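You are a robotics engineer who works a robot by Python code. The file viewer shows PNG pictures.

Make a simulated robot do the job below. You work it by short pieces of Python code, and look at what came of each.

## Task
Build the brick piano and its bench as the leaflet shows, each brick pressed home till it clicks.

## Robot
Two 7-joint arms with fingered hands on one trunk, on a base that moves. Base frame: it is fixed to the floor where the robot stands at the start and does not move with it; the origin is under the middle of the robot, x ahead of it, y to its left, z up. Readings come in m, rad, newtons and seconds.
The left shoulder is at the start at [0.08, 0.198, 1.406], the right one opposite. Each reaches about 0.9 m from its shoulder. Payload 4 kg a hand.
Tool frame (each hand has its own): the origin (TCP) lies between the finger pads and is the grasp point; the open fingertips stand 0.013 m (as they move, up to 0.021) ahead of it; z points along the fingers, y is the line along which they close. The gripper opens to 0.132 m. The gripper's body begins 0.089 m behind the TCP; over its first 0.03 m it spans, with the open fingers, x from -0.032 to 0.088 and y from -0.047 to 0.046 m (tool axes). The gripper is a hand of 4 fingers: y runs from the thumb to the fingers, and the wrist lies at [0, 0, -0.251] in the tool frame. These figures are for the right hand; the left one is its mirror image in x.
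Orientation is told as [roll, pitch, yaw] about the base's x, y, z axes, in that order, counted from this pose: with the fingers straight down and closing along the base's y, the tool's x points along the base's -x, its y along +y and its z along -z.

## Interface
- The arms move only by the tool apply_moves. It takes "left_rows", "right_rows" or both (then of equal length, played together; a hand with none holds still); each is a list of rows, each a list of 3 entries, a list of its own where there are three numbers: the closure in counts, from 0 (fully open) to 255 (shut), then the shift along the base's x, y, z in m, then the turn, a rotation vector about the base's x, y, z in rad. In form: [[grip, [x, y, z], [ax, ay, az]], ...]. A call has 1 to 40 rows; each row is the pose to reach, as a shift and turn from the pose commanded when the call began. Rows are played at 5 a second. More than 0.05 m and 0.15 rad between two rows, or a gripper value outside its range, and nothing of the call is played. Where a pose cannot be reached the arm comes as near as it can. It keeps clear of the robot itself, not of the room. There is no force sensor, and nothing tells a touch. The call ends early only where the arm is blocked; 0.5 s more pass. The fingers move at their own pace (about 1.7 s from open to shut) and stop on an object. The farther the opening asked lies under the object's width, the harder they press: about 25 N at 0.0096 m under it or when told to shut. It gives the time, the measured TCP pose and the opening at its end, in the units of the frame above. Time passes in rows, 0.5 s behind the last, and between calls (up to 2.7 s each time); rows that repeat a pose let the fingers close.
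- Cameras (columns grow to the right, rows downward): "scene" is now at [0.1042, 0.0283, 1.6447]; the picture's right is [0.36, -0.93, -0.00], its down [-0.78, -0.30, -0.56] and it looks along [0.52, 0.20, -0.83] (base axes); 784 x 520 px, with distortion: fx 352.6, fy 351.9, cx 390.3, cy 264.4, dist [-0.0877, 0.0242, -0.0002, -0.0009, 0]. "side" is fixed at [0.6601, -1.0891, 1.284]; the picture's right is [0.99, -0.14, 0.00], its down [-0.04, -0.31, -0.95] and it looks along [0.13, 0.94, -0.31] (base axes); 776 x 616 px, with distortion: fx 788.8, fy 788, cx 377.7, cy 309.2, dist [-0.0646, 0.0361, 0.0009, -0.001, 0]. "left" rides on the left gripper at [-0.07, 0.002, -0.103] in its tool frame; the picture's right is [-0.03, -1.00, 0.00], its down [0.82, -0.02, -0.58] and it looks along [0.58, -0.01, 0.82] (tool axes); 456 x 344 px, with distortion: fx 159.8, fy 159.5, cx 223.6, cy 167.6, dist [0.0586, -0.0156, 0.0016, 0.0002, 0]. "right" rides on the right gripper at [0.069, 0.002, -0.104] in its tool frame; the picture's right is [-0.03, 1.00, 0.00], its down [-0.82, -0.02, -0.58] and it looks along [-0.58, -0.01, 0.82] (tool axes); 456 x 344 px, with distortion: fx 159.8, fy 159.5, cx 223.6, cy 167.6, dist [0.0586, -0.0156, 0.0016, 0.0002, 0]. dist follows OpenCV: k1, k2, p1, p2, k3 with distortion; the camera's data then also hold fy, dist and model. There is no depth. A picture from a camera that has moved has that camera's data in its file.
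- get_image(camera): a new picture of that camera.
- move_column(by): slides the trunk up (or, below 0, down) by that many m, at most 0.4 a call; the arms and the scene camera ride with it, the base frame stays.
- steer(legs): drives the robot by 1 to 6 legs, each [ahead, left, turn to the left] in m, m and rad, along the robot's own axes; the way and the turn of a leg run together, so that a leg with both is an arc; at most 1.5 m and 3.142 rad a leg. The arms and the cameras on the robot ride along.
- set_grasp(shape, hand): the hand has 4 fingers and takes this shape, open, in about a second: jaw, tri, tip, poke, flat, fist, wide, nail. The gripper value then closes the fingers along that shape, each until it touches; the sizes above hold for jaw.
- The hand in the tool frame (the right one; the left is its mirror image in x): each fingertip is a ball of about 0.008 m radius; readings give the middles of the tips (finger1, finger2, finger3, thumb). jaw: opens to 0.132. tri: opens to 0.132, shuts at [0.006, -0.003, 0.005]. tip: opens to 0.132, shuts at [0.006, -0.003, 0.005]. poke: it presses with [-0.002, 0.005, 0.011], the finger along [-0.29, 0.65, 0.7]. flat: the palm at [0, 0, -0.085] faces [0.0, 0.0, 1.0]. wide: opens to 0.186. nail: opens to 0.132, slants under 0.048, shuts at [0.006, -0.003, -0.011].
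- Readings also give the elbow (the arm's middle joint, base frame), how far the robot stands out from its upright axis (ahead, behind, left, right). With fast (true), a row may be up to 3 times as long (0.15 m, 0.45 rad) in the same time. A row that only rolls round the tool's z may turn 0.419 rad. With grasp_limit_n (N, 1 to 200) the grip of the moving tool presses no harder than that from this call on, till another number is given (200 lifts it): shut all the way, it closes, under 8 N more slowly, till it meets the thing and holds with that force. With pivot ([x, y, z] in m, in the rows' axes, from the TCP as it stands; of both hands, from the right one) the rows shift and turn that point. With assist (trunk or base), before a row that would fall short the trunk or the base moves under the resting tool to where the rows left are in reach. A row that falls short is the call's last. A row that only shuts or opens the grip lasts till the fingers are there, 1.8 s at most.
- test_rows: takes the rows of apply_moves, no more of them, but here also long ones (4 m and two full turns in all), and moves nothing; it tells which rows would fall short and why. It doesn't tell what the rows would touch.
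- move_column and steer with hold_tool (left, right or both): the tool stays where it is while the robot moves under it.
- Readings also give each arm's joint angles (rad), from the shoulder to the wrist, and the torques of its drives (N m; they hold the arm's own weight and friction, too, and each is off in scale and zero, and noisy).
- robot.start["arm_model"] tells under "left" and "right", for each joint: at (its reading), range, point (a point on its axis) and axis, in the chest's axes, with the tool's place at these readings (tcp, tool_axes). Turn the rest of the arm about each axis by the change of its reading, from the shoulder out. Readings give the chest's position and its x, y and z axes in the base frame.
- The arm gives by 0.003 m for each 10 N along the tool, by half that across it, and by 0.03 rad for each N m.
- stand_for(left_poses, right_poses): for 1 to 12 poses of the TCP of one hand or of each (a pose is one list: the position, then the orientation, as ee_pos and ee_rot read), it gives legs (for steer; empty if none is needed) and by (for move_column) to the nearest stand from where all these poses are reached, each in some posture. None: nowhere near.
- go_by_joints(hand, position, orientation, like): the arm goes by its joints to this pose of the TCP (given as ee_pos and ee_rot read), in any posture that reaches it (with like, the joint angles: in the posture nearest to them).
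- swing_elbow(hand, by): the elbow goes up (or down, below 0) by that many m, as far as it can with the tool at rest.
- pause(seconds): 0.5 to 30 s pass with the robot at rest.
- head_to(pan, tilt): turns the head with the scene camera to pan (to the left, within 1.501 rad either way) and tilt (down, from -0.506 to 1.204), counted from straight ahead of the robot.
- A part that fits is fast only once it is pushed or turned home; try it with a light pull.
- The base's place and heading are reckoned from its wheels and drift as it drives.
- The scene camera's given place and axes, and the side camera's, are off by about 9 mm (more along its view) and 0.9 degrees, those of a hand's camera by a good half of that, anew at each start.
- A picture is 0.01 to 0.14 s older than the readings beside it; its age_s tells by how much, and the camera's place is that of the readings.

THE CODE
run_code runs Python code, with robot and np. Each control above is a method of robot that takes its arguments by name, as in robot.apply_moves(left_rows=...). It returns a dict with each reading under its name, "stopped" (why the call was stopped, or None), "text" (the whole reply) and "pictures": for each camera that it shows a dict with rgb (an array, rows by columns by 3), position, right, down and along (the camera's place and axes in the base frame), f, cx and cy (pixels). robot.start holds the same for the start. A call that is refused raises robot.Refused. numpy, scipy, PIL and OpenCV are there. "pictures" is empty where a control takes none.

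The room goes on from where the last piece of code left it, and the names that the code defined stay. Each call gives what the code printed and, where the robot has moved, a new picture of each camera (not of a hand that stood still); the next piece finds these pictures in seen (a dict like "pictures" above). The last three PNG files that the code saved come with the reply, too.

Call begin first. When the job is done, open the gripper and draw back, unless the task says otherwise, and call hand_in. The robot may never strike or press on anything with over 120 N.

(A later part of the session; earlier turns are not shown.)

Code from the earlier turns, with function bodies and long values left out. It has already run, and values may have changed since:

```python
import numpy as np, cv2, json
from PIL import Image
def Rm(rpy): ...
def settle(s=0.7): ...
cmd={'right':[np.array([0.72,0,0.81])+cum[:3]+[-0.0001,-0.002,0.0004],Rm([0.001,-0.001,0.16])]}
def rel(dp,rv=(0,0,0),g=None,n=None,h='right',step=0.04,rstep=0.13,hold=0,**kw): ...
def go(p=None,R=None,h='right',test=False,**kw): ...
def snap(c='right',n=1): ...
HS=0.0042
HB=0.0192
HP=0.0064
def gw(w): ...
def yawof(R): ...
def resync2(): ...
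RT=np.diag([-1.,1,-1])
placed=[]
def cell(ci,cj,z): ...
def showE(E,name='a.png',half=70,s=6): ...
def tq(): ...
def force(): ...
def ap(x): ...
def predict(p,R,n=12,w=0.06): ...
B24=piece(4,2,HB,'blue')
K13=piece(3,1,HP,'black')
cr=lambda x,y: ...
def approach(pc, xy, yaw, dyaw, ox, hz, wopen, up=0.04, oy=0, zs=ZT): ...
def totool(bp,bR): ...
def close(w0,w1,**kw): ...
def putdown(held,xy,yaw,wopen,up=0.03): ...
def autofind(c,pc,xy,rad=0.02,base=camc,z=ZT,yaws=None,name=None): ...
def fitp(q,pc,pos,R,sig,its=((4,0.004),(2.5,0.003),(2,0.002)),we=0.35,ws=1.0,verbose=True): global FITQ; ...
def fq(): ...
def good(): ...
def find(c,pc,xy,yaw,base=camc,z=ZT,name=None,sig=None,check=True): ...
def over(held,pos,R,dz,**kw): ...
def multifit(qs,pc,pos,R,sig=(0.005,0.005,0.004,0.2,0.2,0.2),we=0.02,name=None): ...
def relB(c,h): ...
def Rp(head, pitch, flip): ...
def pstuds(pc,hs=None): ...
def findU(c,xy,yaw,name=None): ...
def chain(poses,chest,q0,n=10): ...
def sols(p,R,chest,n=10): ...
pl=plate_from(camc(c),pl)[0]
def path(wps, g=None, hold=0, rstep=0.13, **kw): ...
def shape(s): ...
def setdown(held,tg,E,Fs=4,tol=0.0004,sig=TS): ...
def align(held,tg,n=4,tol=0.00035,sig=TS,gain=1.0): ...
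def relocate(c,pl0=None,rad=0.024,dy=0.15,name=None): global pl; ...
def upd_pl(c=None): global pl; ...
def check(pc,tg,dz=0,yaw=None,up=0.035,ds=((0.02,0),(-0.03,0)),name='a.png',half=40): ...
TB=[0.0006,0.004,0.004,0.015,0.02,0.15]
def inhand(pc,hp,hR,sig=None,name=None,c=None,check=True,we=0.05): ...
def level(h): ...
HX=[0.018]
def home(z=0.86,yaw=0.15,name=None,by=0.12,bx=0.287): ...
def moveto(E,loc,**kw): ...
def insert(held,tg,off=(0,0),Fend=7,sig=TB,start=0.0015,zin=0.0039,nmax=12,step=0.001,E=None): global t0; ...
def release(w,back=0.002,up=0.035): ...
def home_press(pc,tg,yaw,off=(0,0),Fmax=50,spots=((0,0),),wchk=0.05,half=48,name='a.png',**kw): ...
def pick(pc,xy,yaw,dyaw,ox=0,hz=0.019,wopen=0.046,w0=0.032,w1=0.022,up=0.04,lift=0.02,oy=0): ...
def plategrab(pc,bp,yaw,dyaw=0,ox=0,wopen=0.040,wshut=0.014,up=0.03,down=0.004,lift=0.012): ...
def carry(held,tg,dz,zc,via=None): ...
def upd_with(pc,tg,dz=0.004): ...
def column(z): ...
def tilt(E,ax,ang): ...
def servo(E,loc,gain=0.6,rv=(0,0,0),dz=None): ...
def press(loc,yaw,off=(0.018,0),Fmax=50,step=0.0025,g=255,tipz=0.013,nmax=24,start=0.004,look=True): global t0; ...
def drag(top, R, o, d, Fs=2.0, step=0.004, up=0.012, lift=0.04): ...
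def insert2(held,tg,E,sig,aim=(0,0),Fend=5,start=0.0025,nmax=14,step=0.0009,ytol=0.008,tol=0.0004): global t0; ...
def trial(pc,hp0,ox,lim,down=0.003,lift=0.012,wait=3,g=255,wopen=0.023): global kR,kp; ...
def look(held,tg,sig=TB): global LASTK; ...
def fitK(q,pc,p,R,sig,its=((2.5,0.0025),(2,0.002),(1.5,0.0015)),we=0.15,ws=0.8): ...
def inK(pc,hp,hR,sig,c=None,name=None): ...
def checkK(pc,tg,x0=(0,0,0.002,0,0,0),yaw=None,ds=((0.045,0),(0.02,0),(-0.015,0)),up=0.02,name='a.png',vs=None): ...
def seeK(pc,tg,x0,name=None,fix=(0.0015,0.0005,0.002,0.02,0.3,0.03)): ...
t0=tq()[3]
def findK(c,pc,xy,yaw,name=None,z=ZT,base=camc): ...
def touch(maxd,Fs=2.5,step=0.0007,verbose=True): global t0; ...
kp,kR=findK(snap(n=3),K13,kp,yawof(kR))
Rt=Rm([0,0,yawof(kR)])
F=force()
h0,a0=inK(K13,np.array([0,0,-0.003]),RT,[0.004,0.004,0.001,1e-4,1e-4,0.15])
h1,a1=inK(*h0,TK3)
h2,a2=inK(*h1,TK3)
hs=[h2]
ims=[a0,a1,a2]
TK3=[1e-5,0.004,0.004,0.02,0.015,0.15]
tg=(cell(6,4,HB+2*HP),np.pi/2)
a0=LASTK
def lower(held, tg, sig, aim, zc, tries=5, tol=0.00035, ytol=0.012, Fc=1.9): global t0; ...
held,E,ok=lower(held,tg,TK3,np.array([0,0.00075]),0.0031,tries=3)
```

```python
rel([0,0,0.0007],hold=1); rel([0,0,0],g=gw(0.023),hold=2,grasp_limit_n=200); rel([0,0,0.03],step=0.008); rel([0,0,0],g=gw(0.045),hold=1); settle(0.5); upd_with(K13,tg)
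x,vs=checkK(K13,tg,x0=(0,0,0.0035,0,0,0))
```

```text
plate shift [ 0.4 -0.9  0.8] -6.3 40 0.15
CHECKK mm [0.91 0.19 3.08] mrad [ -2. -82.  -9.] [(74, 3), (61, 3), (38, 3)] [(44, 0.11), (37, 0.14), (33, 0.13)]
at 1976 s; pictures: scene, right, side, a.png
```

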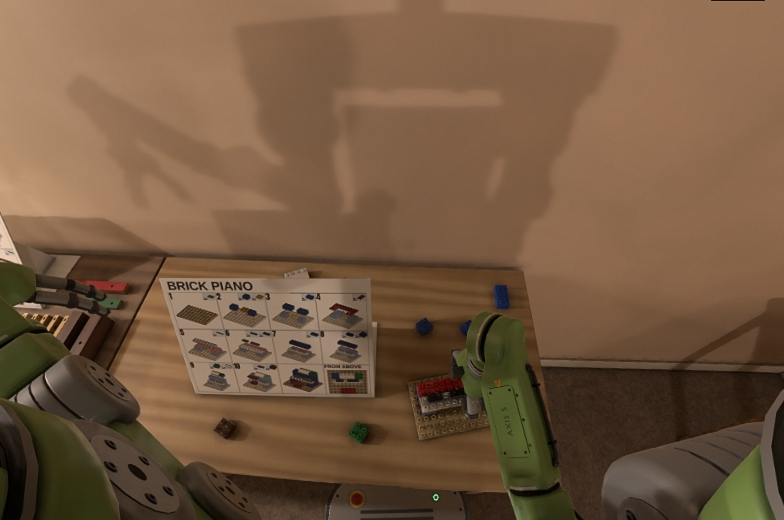

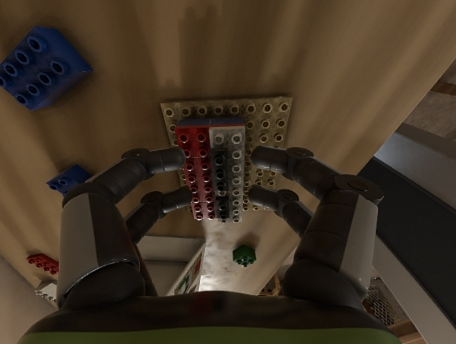

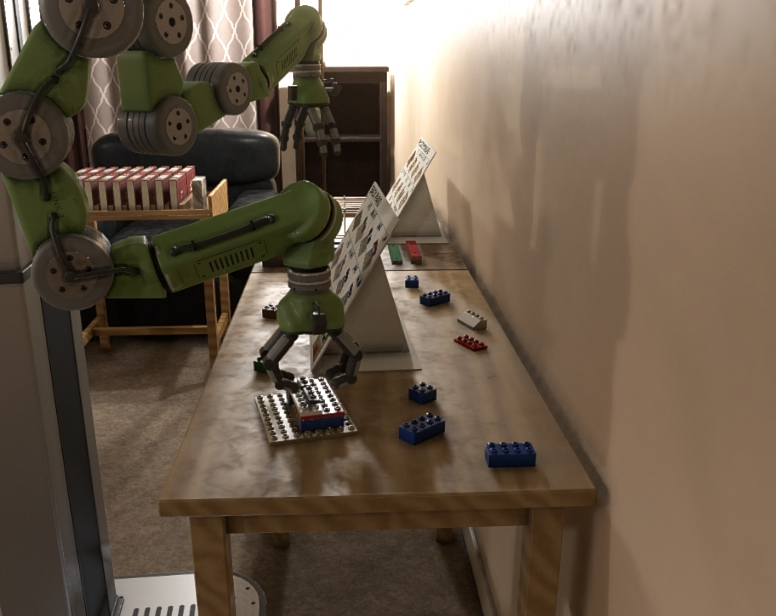

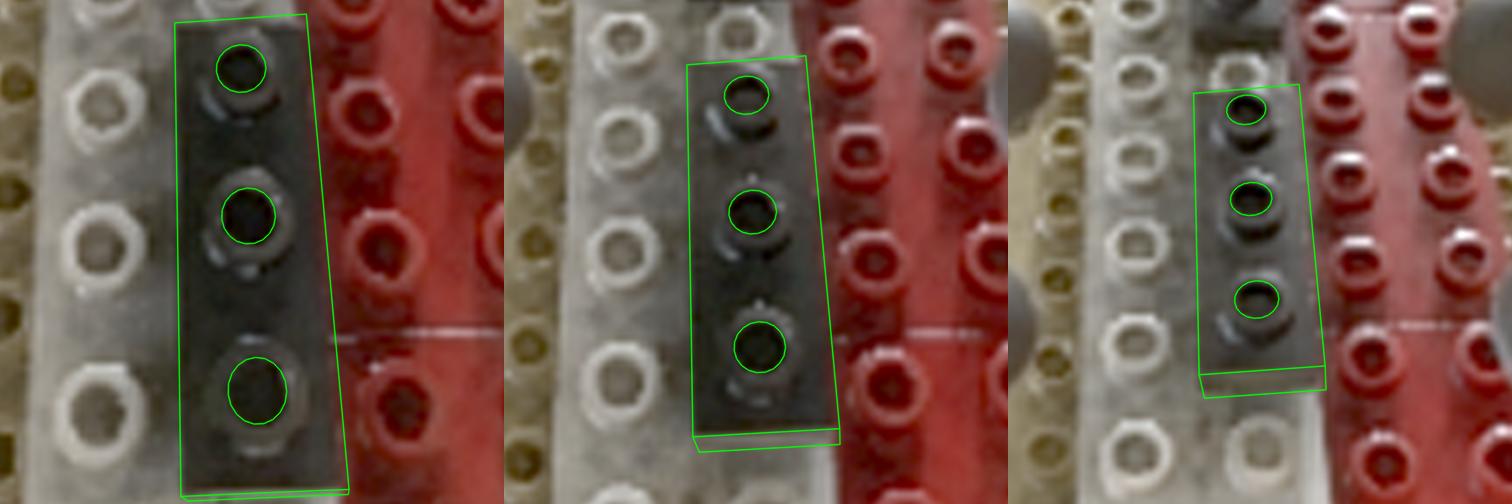

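```python
rel([0,0,0.03]); shape('jaw'); settle(0.5); upd_with(K13,tg)
placed.append((K13,)+tg)
press(cell(6,4,HB+3*HP+HS)+[-0.0003,0,0],0,off=(0.018,0),Fmax=30,step=0.0018,start=0.005)
rel([0,0,0.035],step=0.01); rel([0,0,0.005],g=gw(0.05),hold=1); settle(0.5); upd_pl(); placed.pop()
x,vs=checkK(K13,tg,x0=(0,0,0.0,0,0.0,0),yaw=pl[3]+np.pi/2,up=0.035); placed.append((K13,)+tg)
```

```text
plate shift [ 0.2 -0.2  0.5] 0.3 60 0.12
 press offset [0.2 0.3 9.5] 40 0.13
 (1N 3.9|0.5,-0.3) (6N 3.2|0.5,-0.0) (7N 2.0|0.5,0.4) (7N 0.0|0.5,0.3) (9N -0.3|0.4,0.5) (15N -0.7|0.3,1.1) (20N -1.0|0.3,1.3) (21N -1.3|0.3,1.6) (28N -1.5|0.2,1.8) (34N -1.8|0.3,1.8)
  plate shift [-0.5 -1.2  0.5] 1.6 44 0.13
CHECKK mm [ 0.63  0.21 -0.37] mrad [ -3. -78. -10.] [(75, 3), (58, 3), (36, 3)] [(50, 0.15), (41, 0.15), (40, 0.14)]
at 2009 s; pictures: scene, right, side, a.png
```

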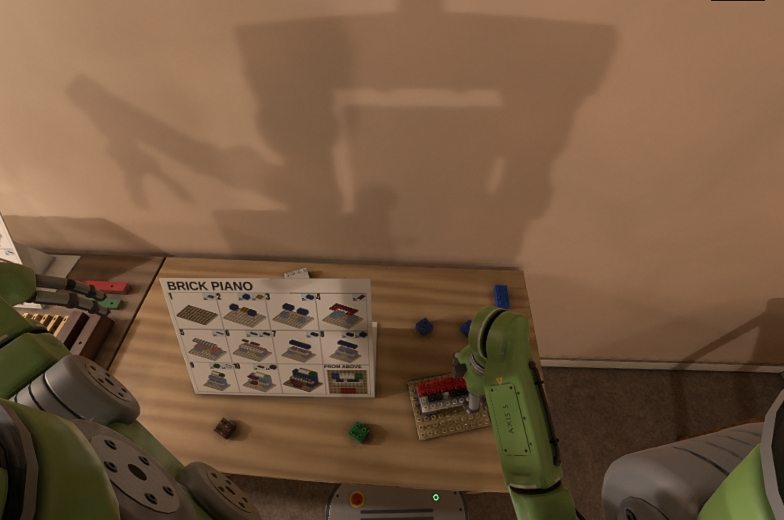

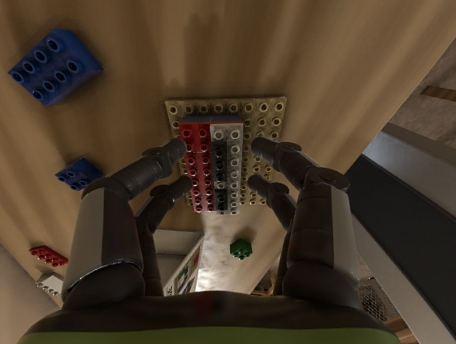

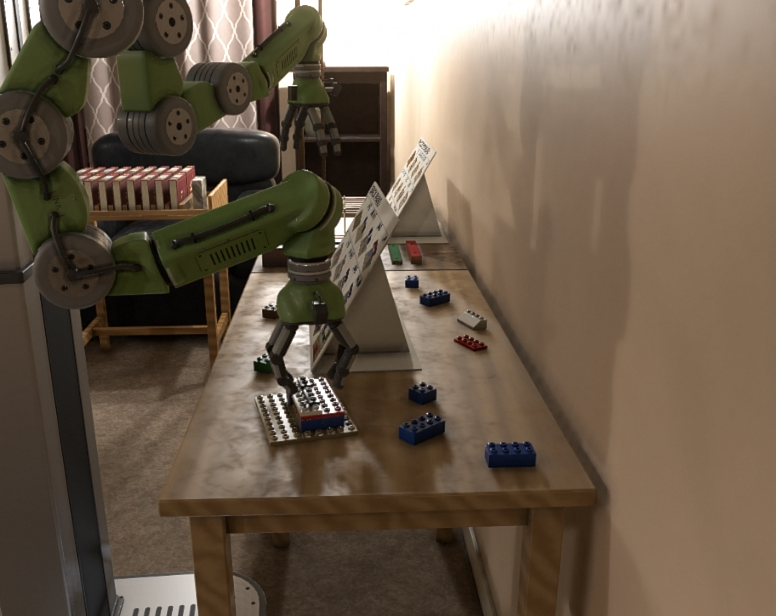

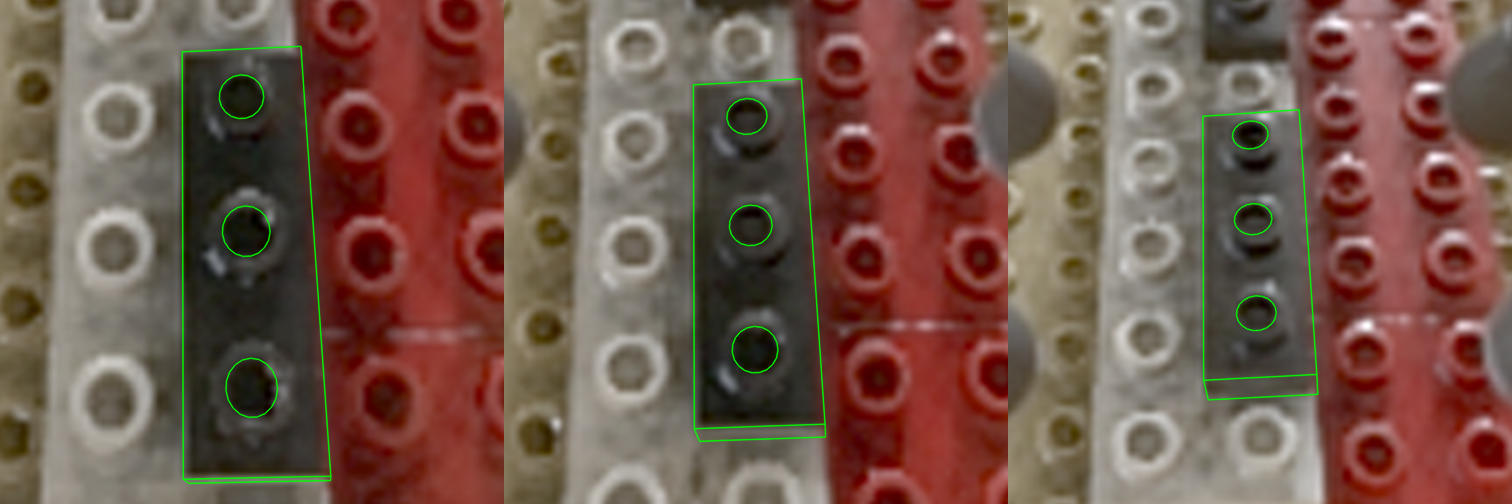

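```python
go([0.80,-0.10,0.87],[0,0,1.52],g=gw(0.076)); go([0.965,-0.15,0.84]); resync2()
bp,bR=autofind(snap(n=2),B24,(0.966,-0.172),0.018,yaws=np.arange(-0.25,0.2,0.025))
predict([bp[0],bp[1]+0.018,0.78],[0,0,yawof(bR)+np.pi/2],w=0.075)
held=pick(B24,bp,yawof(bR),np.pi/2,ox=0.018,hz=0.020,wopen=0.074,w0=0.064,w1=0.054)
tg=(cell(6.5,5.5,HB+HP),-np.pi/2)
carry(held,tg,0.024,0.85); upd_with(B24,tg,0.024); held,E=look(held,tg); showE(E,'b.png')
```

```text
resync [0.4 0.1 1.2] [ 2.9 -2.2 -4. ]
  auto score 0.45
  found [ 0.9716 -0.1759  0.76  ] -0.0841 studs 8/8 rms 0.05
  predict: ik err 0.0 leaflet 0.244 (end 0.245 ) wall 0.036 q [ 0.15  0.47  0.17  0.91  2.54  1.87 -0.66]
resync [-0.2 -0.7 -2.4] [ 2.  -0.2 -3.7]
  found [ 0.9717 -0.1765  0.76  ] -0.0842 studs 8/8 rms 0.04
  found [ 0.9709 -0.1764  0.76  ] -0.0808 studs 8/8 rms 0.07
  inhand [17.79  0.1  20.  ] [    0.     -0.  -1577.2] w 0.074 studs 8/8 rms 0.08 t 2017.0
  inhand [17.4   0.66 20.52] [    4.5   -14.4 -1577.4] w 0.0537 studs 8/8 rms 0.06 t 2021.2
  plate shift [ 0.2  0.  -0.7] -3.8 35 0.1
  e [-0.54  0.27 24.62] r [22. -4. 19.] hp [17.7  0.8 20.7] studs 8/8 rms 0.07 | n 35 0.1 t-c [ 0.  -0.   0.6]
at 2025 s; pictures: scene, right, side, a.png, b.png
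```

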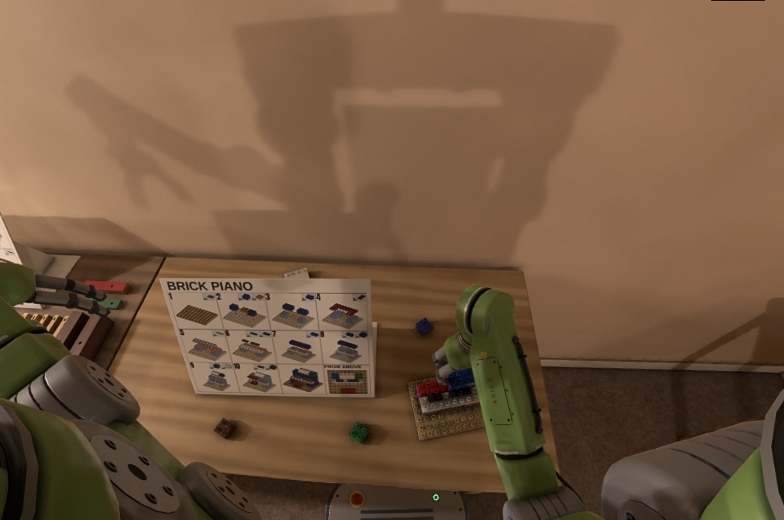

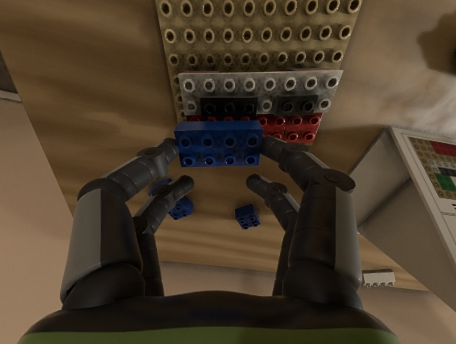

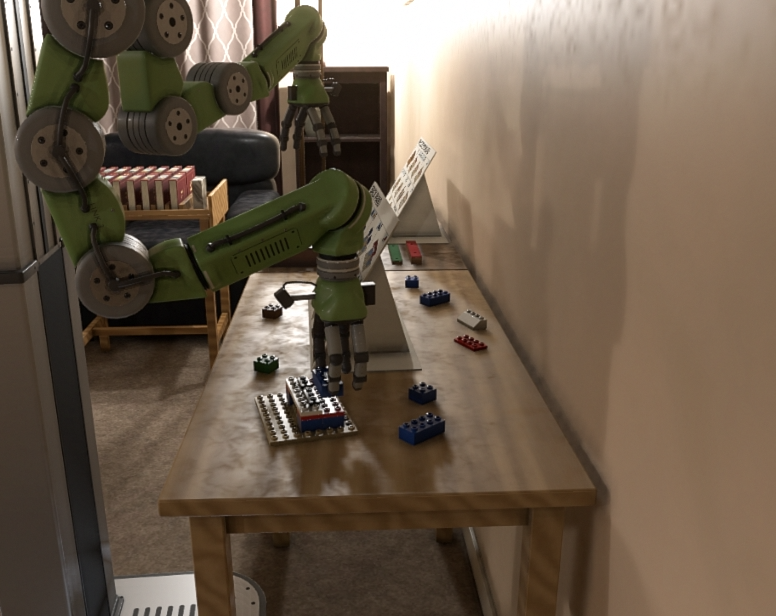

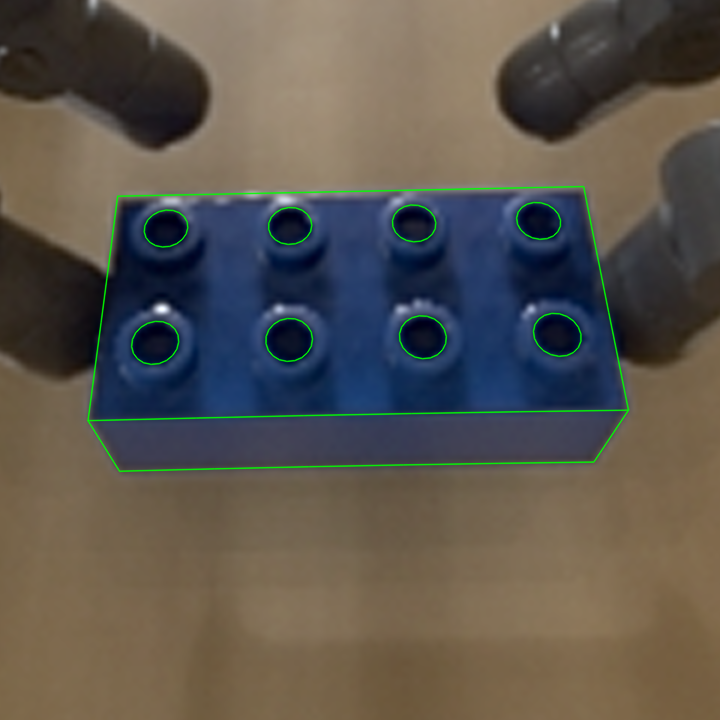

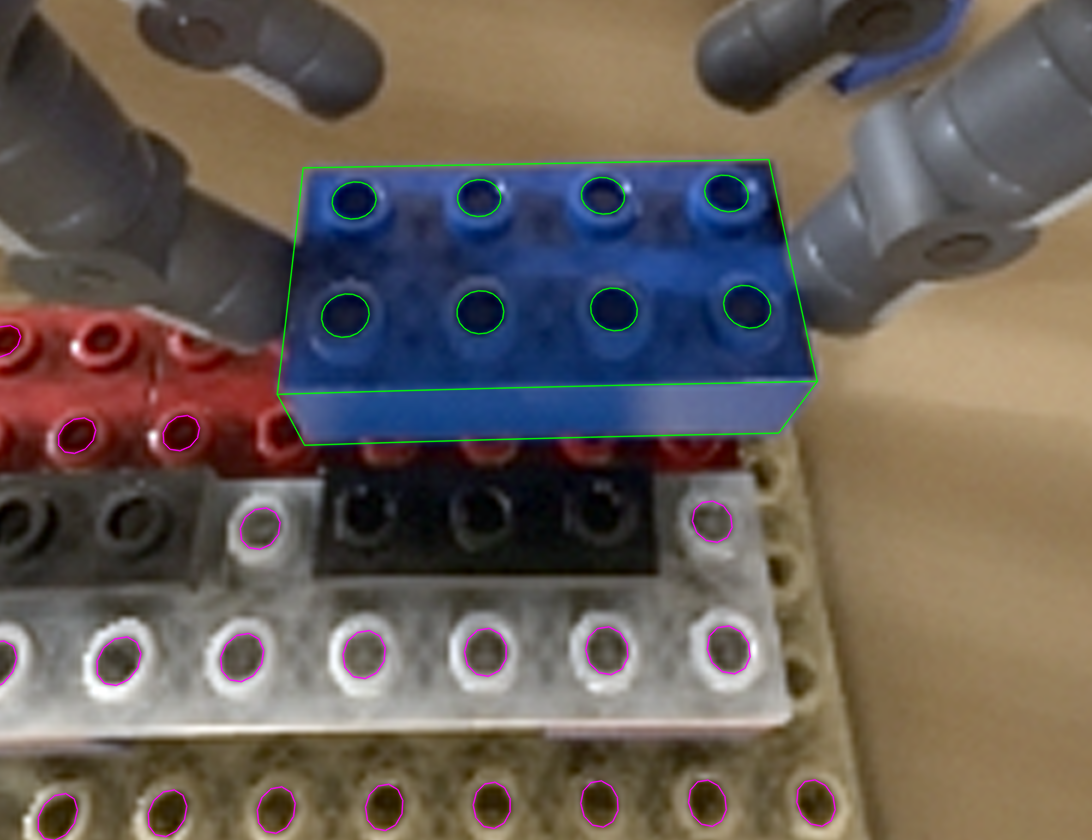

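```python
def insert3(held,tg,E,off,sig=TB,aim=(0,0),Fend=4.5,**kw):
    global t0
    servo(E,[off[0],off[1],E['e'][2]],1.0); t0=tq()[3]
    rel([0,0,HS+0.002-E['e'][2]],step=0.006,hold=1); settle(0.5); print('   F %4.1f'%force(),end=''); held,E=look(held,tg,sig)
    return insert2(held,tg,E,sig,aim=aim,Fend=Fend,start=0.0018,**kw)
held,E=insert3(held,tg,E,(0.0025,0),aim=(0.0001,0)); showE(E,'b.png')
```

```text
F  0.6  e [1.71 0.15 6.56] r [24.  1.  6.] hp [17.9  1.  20.5] studs 8/8 rms 0.07 | n 35 0.13 t-c [-0.6 -0.1  0.9]
  e [ 0.56 -0.14  5.51] r [13. -5.  3.] hp [17.5  0.9 20.8] studs 8/8 rms 0.09 | n 34 0.13 t-c [-0.5 -0.1  0.6]
   F -0.6  e [ 0.94 -0.07  5.05] r [14. -0. -1.] hp [17.4  1.1 20.7] studs 8/8 rms 0.12 | n 35 0.16 t-c [ 0.1 -0.2  0.9]
   F -0.8  e [0.28 0.54 3.7 ] r [19. -6. 10.] hp [17.6  0.9 20.6] studs 8/8 rms 0.08 | n 34 0.15 t-c [-0.   0.7  0.4]
   F  0.1  e [0.53 0.47 3.57] r [ 19. -10.  13.] hp [17.5  1.  20.3] studs 8/8 rms 0.10 | n 34 0.15 t-c [0.2 0.9 0.9]
   F  2.1  e [0.2  0.61 3.48] r [28. -2. 14.] hp [17.9  1.1 19.7] studs 8/8 rms 0.06 | n 34 0.14 t-c [0.4 1.3 1.1]
   F  3.9  e [0.31 0.56 3.29] r [24. -6. 12.] hp [17.8  1.1 19.3] studs 8/8 rms 0.07 | n 34 0.15 t-c [0.4 1.2 1.4]
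   F  3.2  e [0.55 0.48 3.21] r [ 21. -16.  13.] hp [17.5  1.1 18.9] studs 8/8 rms 0.08 | n 34 0.15 t-c [0.3 1.1 1.8]
   F  3.5  e [0.17 0.47 3.24] r [20.  5. 15.] hp [18.   1.  17.2] studs 8/8 rms 0.11 | n 31 0.15 t-c [0.4 1.2 1.1]
   F  3.3  e [0.29 0.46 3.2 ] r [22. -1. 15.] hp [17.8  1.  16.8] studs 8/8 rms 0.09 | n 31 0.15 t-c [0.4 1.2 1.5]
   F  3.0  e [0.23 0.39 3.18] r [17. -1. 12.] hp [17.8  0.9 15.4] studs 8/8 rms 0.07 | n 31 0.15 t-c [0.3 1.2 1. ]
   F  5.0  e [0.07 0.43 3.37] r [19.  2. 14.] hp [17.9  0.9 15.1] studs 8/8 rms 0.09 | n 31 0.15 t-c [0.2 1.2 1.8]
at 2044 s; pictures: scene, right, side, b.png
```

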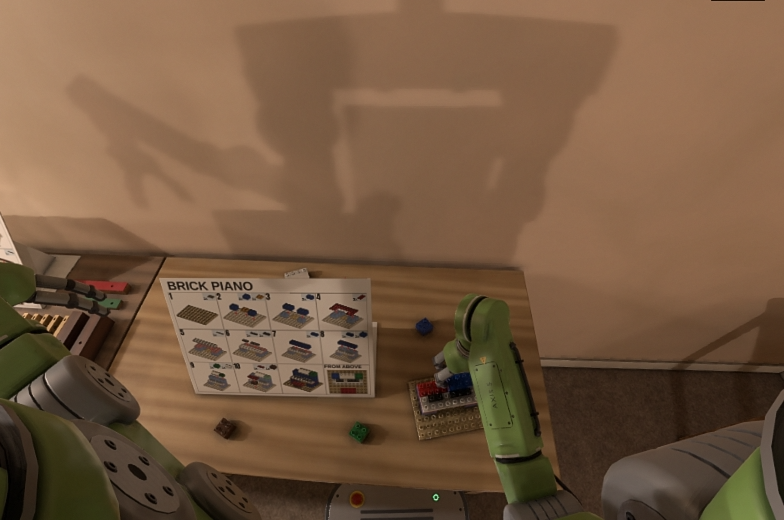

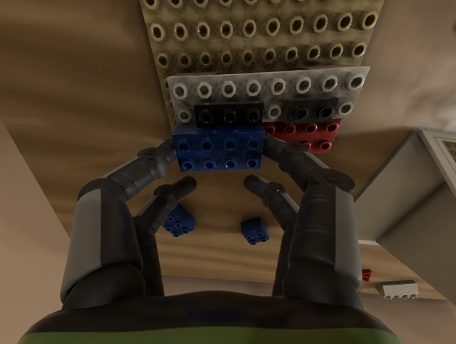

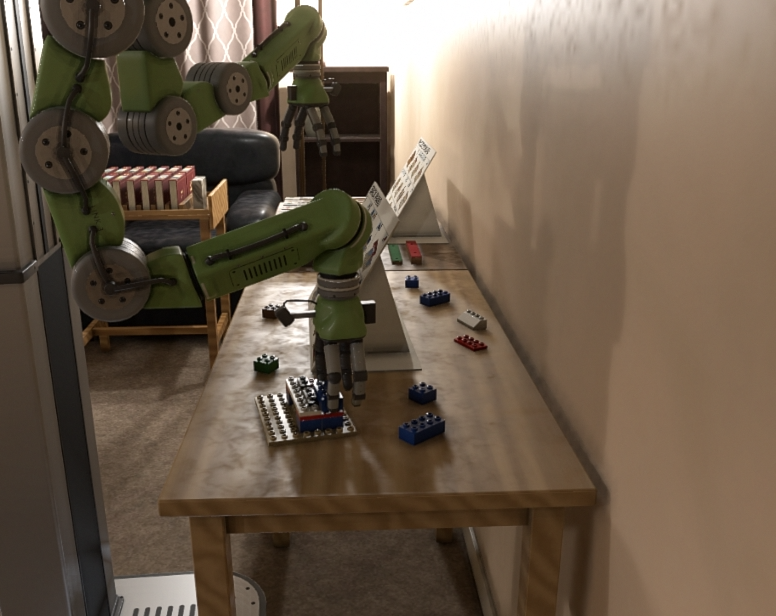

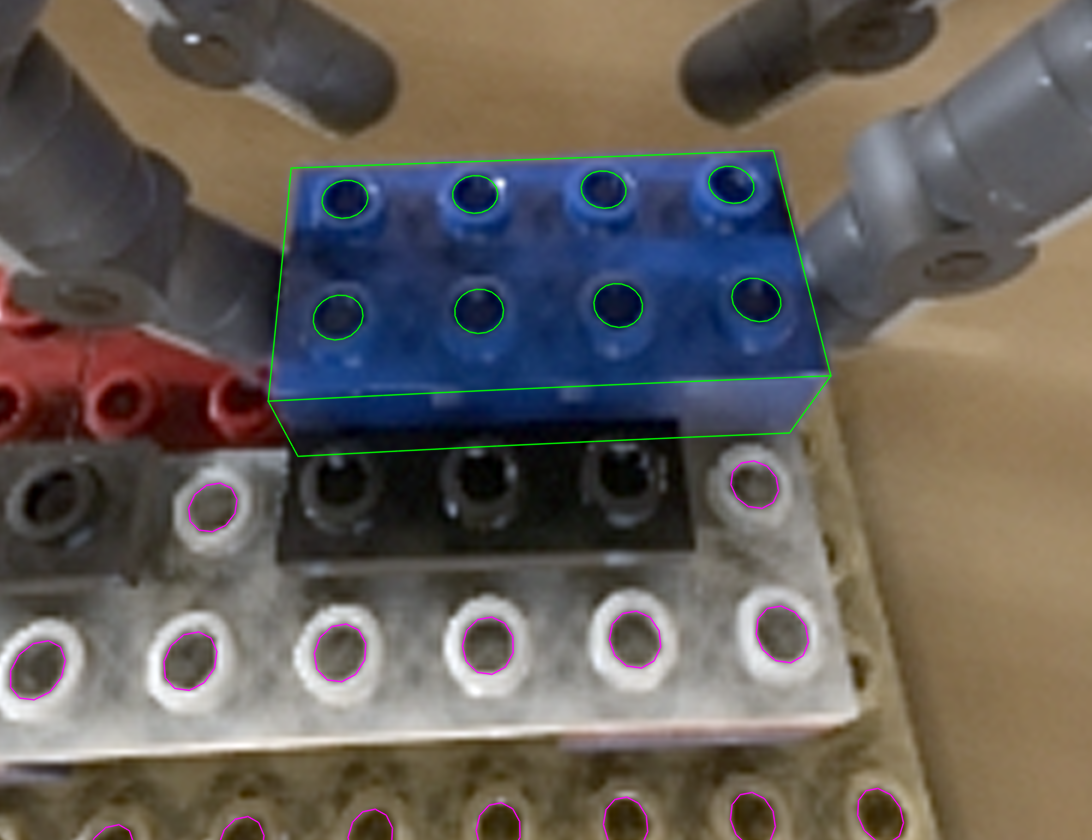

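```python
def home_press(pc,tg,yaw,off=(0,0),Fmax=50,half=52,name='a.png',start=0.0055,ds=((0.02,0),(-0.03,0)),loc=(0,0)):
    placed.append((pc,)+tg)
    press(tg[0]+[loc[0],loc[1],pc['h']+HS],yaw,off=off,Fmax=Fmax,start=start); rel([0,0,0.036],step=0.012)
    rel([0,0,0.008],g=gw(0.05),hold=1); settle(0.5); upd_pl()
    return check(pc,tg,half=half,name=name,ds=ds)
release(0.072,back=0.002,up=0.04); upd_with(B24,tg)
x=check(B24,tg,0.003,half=55,name='b.png')
assert np.abs(x[:2]).max()<0.0007 and x[2]<0.004
x=home_press(B24,tg,np.pi/2,Fmax=50)
```

```text
plate shift [-0.4 -0.6 -0.1] -13.4 38 0.11
INSPECT mm [-0.    0.25  3.64] top [0.06 0.2 ] mrad [2.  2.8 4.7] [(129, 8), (77, 8)] 0.044 loc [(38, 0.12), (40, 0.12)]
 press offset [-0.1 -0.7 10.2] 17 0.12
 (0N 3.7|0.6,0.8) (7N 2.9|0.6,0.8) (13N 2.4|1.1,0.9) (20N 2.1|1.2,1.0) (25N 1.2|1.6,0.8) (25N -0.5|1.5,1.1) (30N -0.8|1.5,1.1) (39N -0.9|1.8,1.1) (44N -0.9|1.9,1.2) (49N -1.1|2.0,1.3) (59N -1.3|2.2,1.3)
  plate shift [ 0.4  0.2 -0.8] -10.7 33 0.12
INSPECT mm [-0.12  0.3  -0.04] top [0.05 0.22] mrad [3.6 7.  0.3] [(128, 8), (98, 8)] 0.026 loc [(28, 0.11), (19, 0.14)]
at 2077 s; pictures: scene, right, side, b.png, a.png
```

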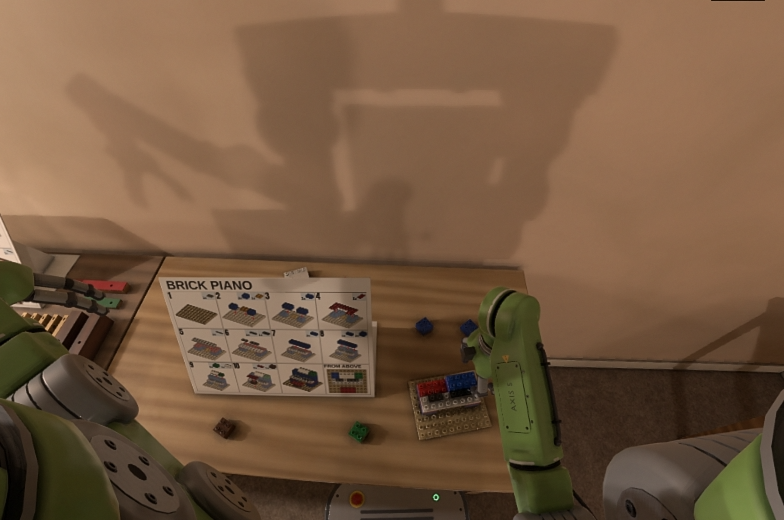

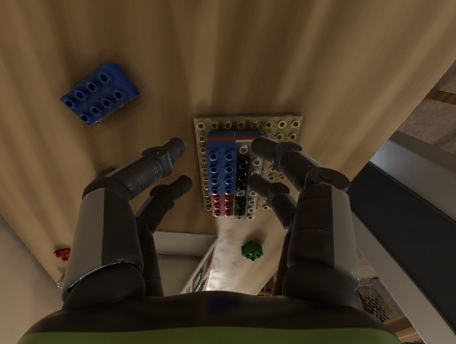

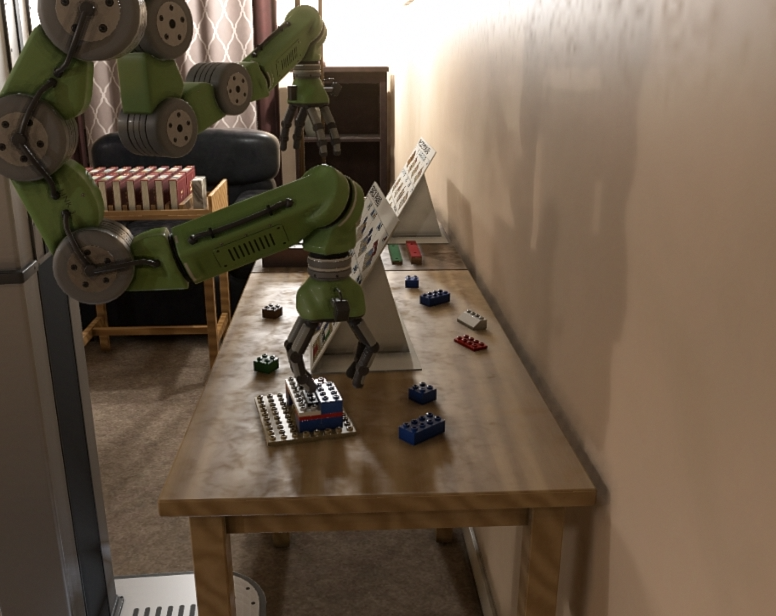

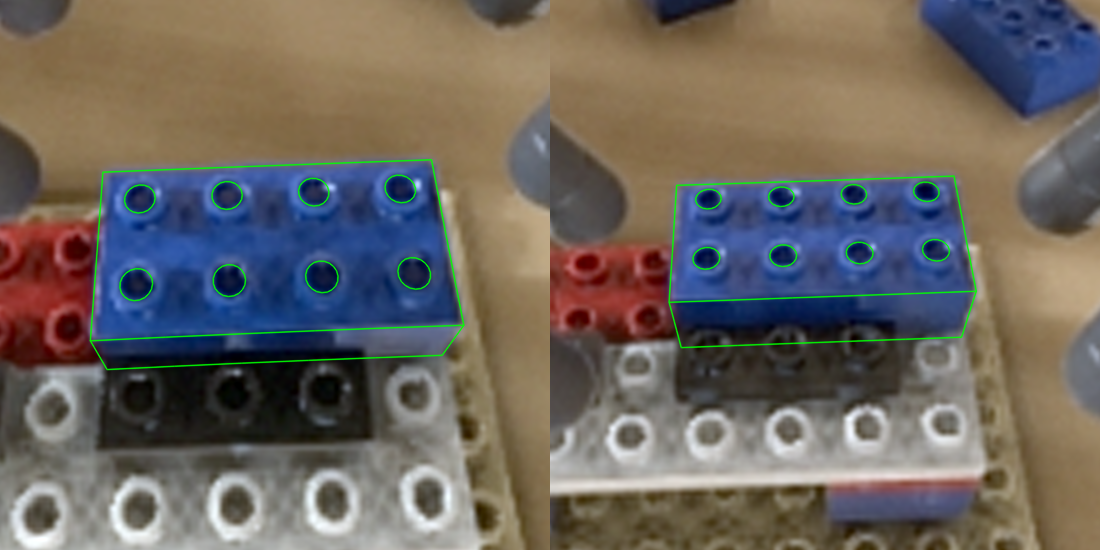

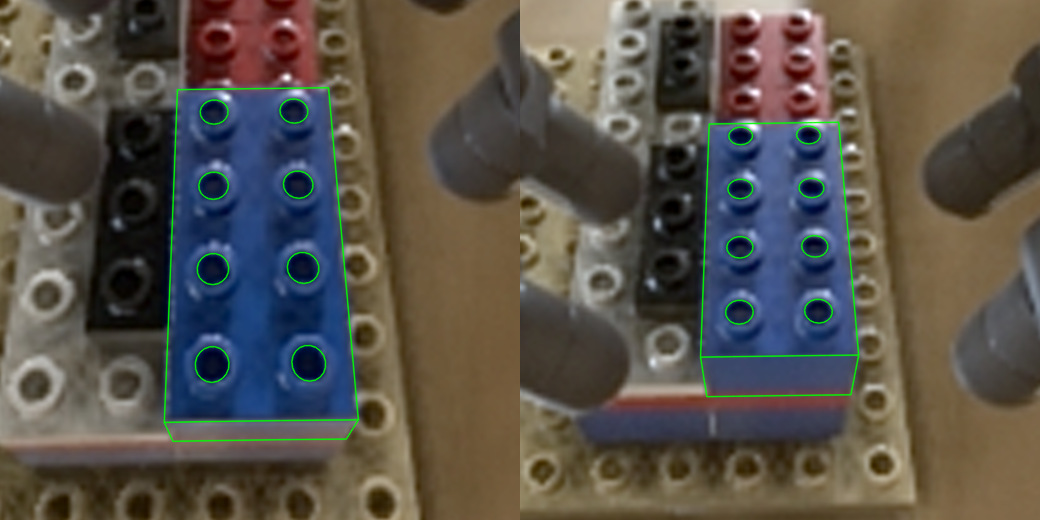

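```python
def pick(pc,xy,yaw,dyaw,ox=0,hz=0.019,wopen=0.046,w0=0.032,w1=0.022,up=0.04,lift=0.02,oy=0,sig=TB):
    bp,bR=approach(pc,xy,yaw,dyaw,ox,hz,wopen,up=up,oy=oy); rel([0,0,-0.003]); settle(0.5)
    hp,hR=totool(bp,bR); sg=[0.004,0.004,0.002,1e-4,1e-4,0.15]; h0=inhand(pc,hp,hR,sig=sg,we=0.02)
    d=cmd['right'][1]@(h0[1]-np.array([ox,oy,hz]))
    if np.linalg.norm(d)>0.0008: rel(d,hold=1); settle(0.5); h0=inhand(pc,np.array([ox,oy,hz]),hR,sig=sg,we=0.02)
    HX[0]=h0[1][0]
    close(w0,w1); rel([0,0,lift],step=0.01); settle(0.5)
    return inhand(*level(h0),sig=sig,name='a.png')
go([0.80,-0.08,0.87],[0,0,0.5],g=gw(0.046)); go([0.875,-0.08,0.84]); resync2()
bp,bR=autofind(snap(n=2),B24,(0.865,-0.08),0.018,yaws=np.arange(0.3,0.75,0.025))
held=pick(B24,bp,yawof(bR),0,ox=0.0,hz=0.0230,wopen=0.044,w0=0.032,w1=0.023,lift=0.008)
for i in range(2): settle(2); held=inhand(*level(held),sig=TB)
print(snap()['tips'])
```

```text
resync [0.9 1.2 1.4] [2.2 2.3 2. ]
  auto score 0.43
  found [ 0.8682 -0.0844  0.76  ] 0.6189 studs 8/8 rms 0.17
resync [-0.8  0.  -0.2] [-4.9 -3.5 -1.9]
  found [ 0.8684 -0.0846  0.76  ] 0.618 studs 8/8 rms 0.19
  found [ 0.8679 -0.0842  0.76  ] 0.6199 studs 8/8 rms 0.16
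  inhand [ 0.19  0.89 22.19] [-0.  -0.   1.5] w 0.0426 studs 8/8 rms 0.08 t 2085.8
  inhand [-0.19 -0.31 22.62] [-0.  -0.   1.5] w 0.0426 studs 8/8 rms 0.07 t 2086.8
  inhand [-0.79 -0.15 21.97] [ -8.7 -14.5 -11.3] w 0.0279 studs 8/8 rms 0.11 t 2090.7
  inhand [-0.92 -0.2  22.11] [ -9.  -16.1 -11.7] w 0.0279 studs 8/8 rms 0.10 t 2092.7
  inhand [-1.   -0.21 22.19] [ -9.4 -17.4 -12. ] w 0.0279 studs 8/8 rms 0.10 t 2094.7
[[ 0.0177  0.0213  0.0048]
 [-0.018   0.0206  0.0051]
 [-0.0178 -0.0218  0.005 ]
 [ 0.019  -0.0212  0.0054]]
at 2095 s; pictures: scene, right, side, a.png
```

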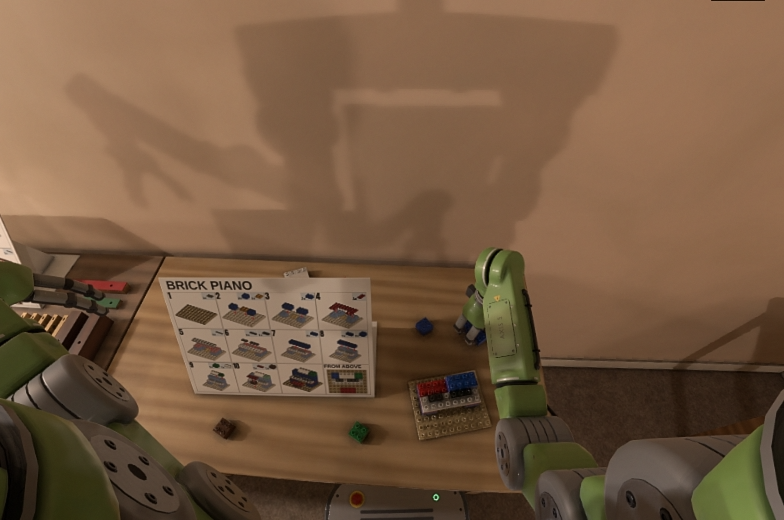

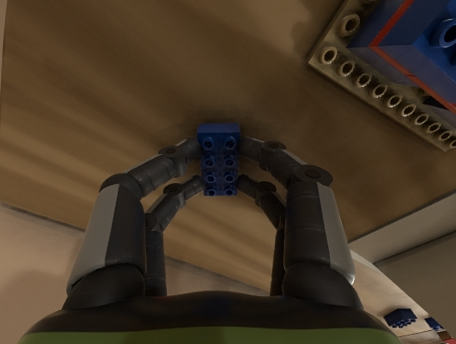

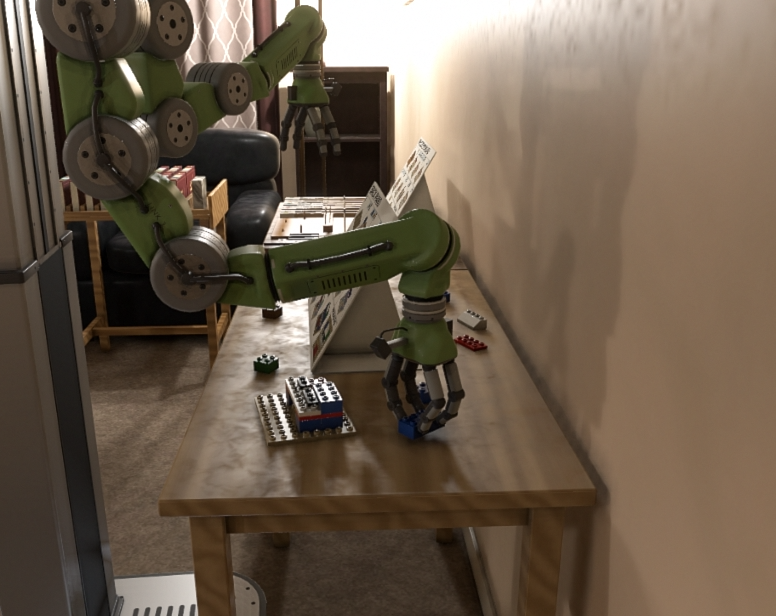

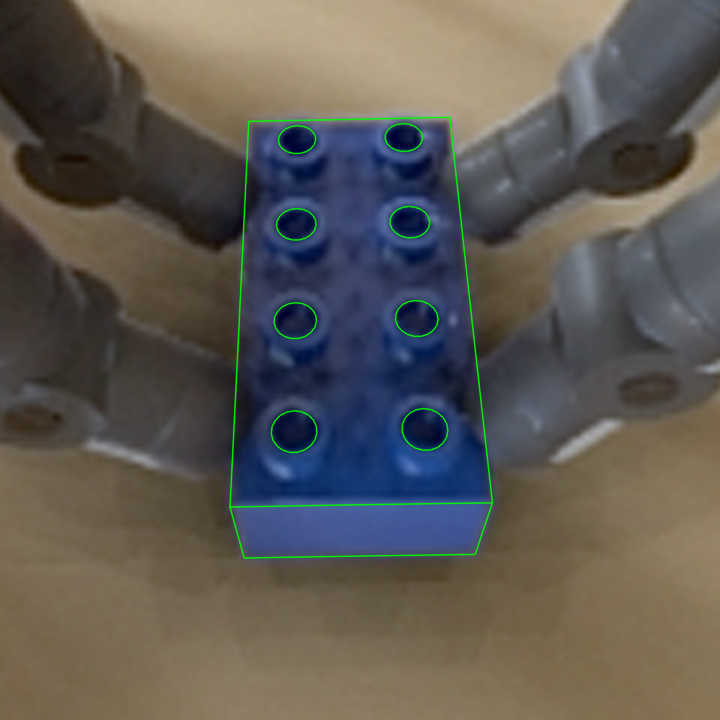

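```python
import inspect as _ins
print([(p[0]['col'],p[0]['nx'],p[0]['ny'],np.round(p[1]*1000,1),round(p[2],2)) for p in placed])
tg=(cell(2.5,5.5,HB+HP),np.pi/2)
held=inhand(*level(held)); print(held[1])
carry(level(held),tg,0.028,0.85)
upd_with(B24,tg,0.028)
held,E=look(held,tg); showE(E,'a.png')
```

```text
[('blue', 2, 2, array([  0., -48.,   0.]), 0), ('yellow', 2, 2, array([16., -0.,  0.]), 1.57), ('blue', 2, 2, array([ 0., 48.,  0.]), 0), ('blue', 3, 2, array([32., 40.,  0.]), -1.57), ('blue', 3, 2, array([ 32., -40.,   0.]), -1.57), ('red', 4, 2, array([16. , 48. , 19.2]), 0), ('red', 4, 2, array([ 16. , -48. ,  19.2]), 0), ('red', 4, 2, array([32. , -0. , 19.2]), 1.57), ('white', 8, 2, array([ 0. , -0. , 25.6]), 1.57), ('black', 2, 1, array([ 8., 32., 32.]), 1.57), ('black', 3, 1, array([  8., -24.,  32.]), 1.57), ('blue', 4, 2, array([ 32. , -32. ,  25.6]), -1.57)]
  inhand [-0.63 -0.   22.19] [ -0.   -0.  -11.9] w 0.0279 studs 8/8 rms 0.19 t 2094.7
[-0.0006 -0.      0.0222]
  plate shift [-0.7  1.3  0.3] 3.0 27 0.12
  e [ 0.72 -1.18 27.7 ] r [ 4.  2. -1.] hp [-0.9 -0.2 22.1] studs 8/8 rms 0.08 | n 27 0.12 t-c [ 0.  -0.  -0.4]
at 2098 s; pictures: scene, right, side, a.png
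```

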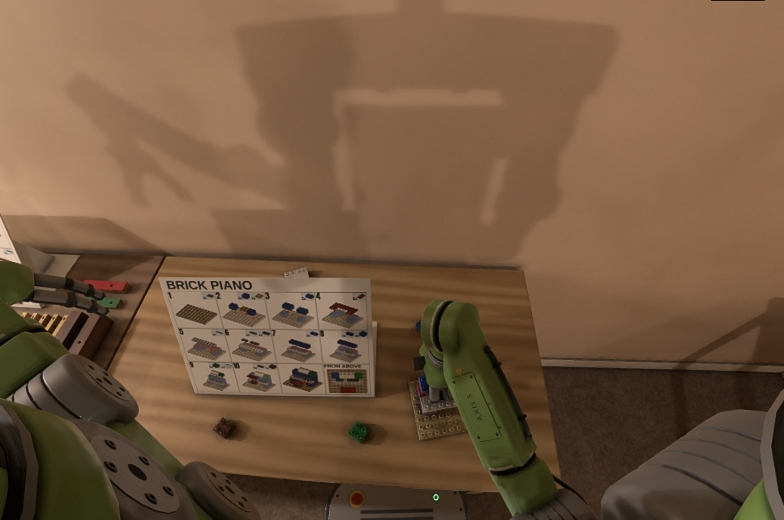

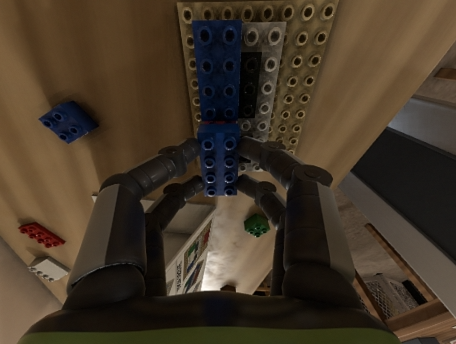

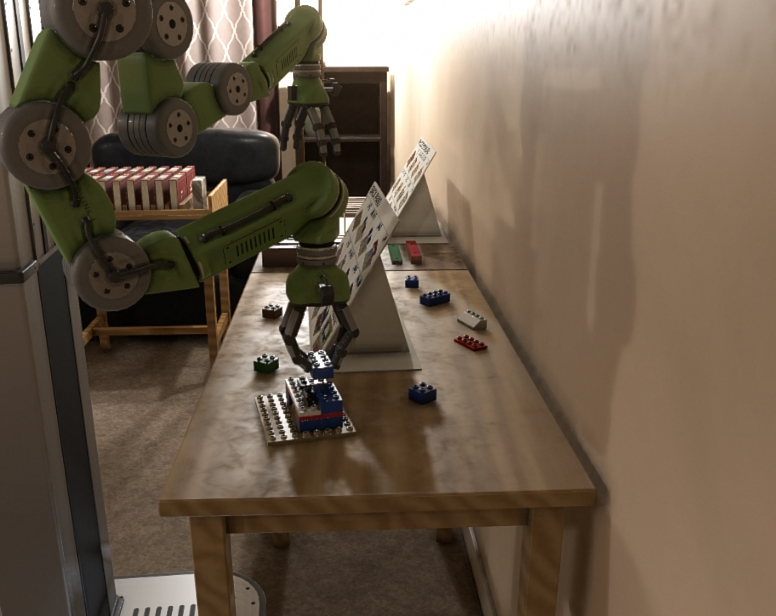

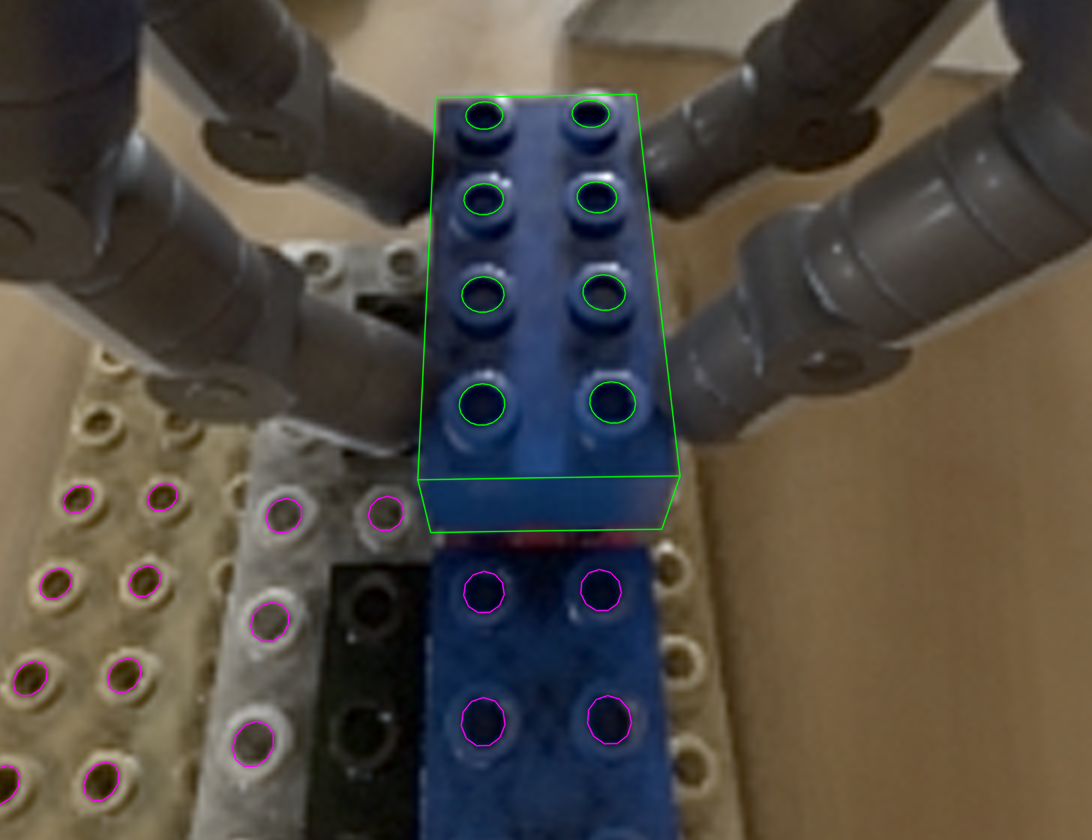

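```python
held,E=insert3(held,tg,E,(0.0025,0.002),Fend=3.5); showE(E,'a.png')
```

```text
F -0.5  e [2.51 1.02 7.4 ] r [-2.  5. -1.] hp [-0.4 -0.1 21.7] studs 8/8 rms 0.10 | n 26 0.13 t-c [ 0.2 -0.5  0.4]
  e [0.19 0.38 5.88] r [ 2.  6. -1.] hp [-0.6 -0.1 21.8] studs 8/8 rms 0.09 | n 26 0.11 t-c [ 0.4 -0.3  0.4]
   F  1.5  e [0.04 0.33 4.66] r [ 3.  6. -1.] hp [-0.8 -0.1 22. ] studs 8/8 rms 0.08 | n 25 0.09 t-c [ 0.3 -0.3  0.2]
   F  3.9  e [0.04 0.2  4.29] r [ 3. 16. -3.] hp [-0.7 -0.4 21.8] studs 8/8 rms 0.09 | n 26 0.12 t-c [ 0.  -0.2  0.6]
at 2104 s; pictures: scene, right, side, a.png
```

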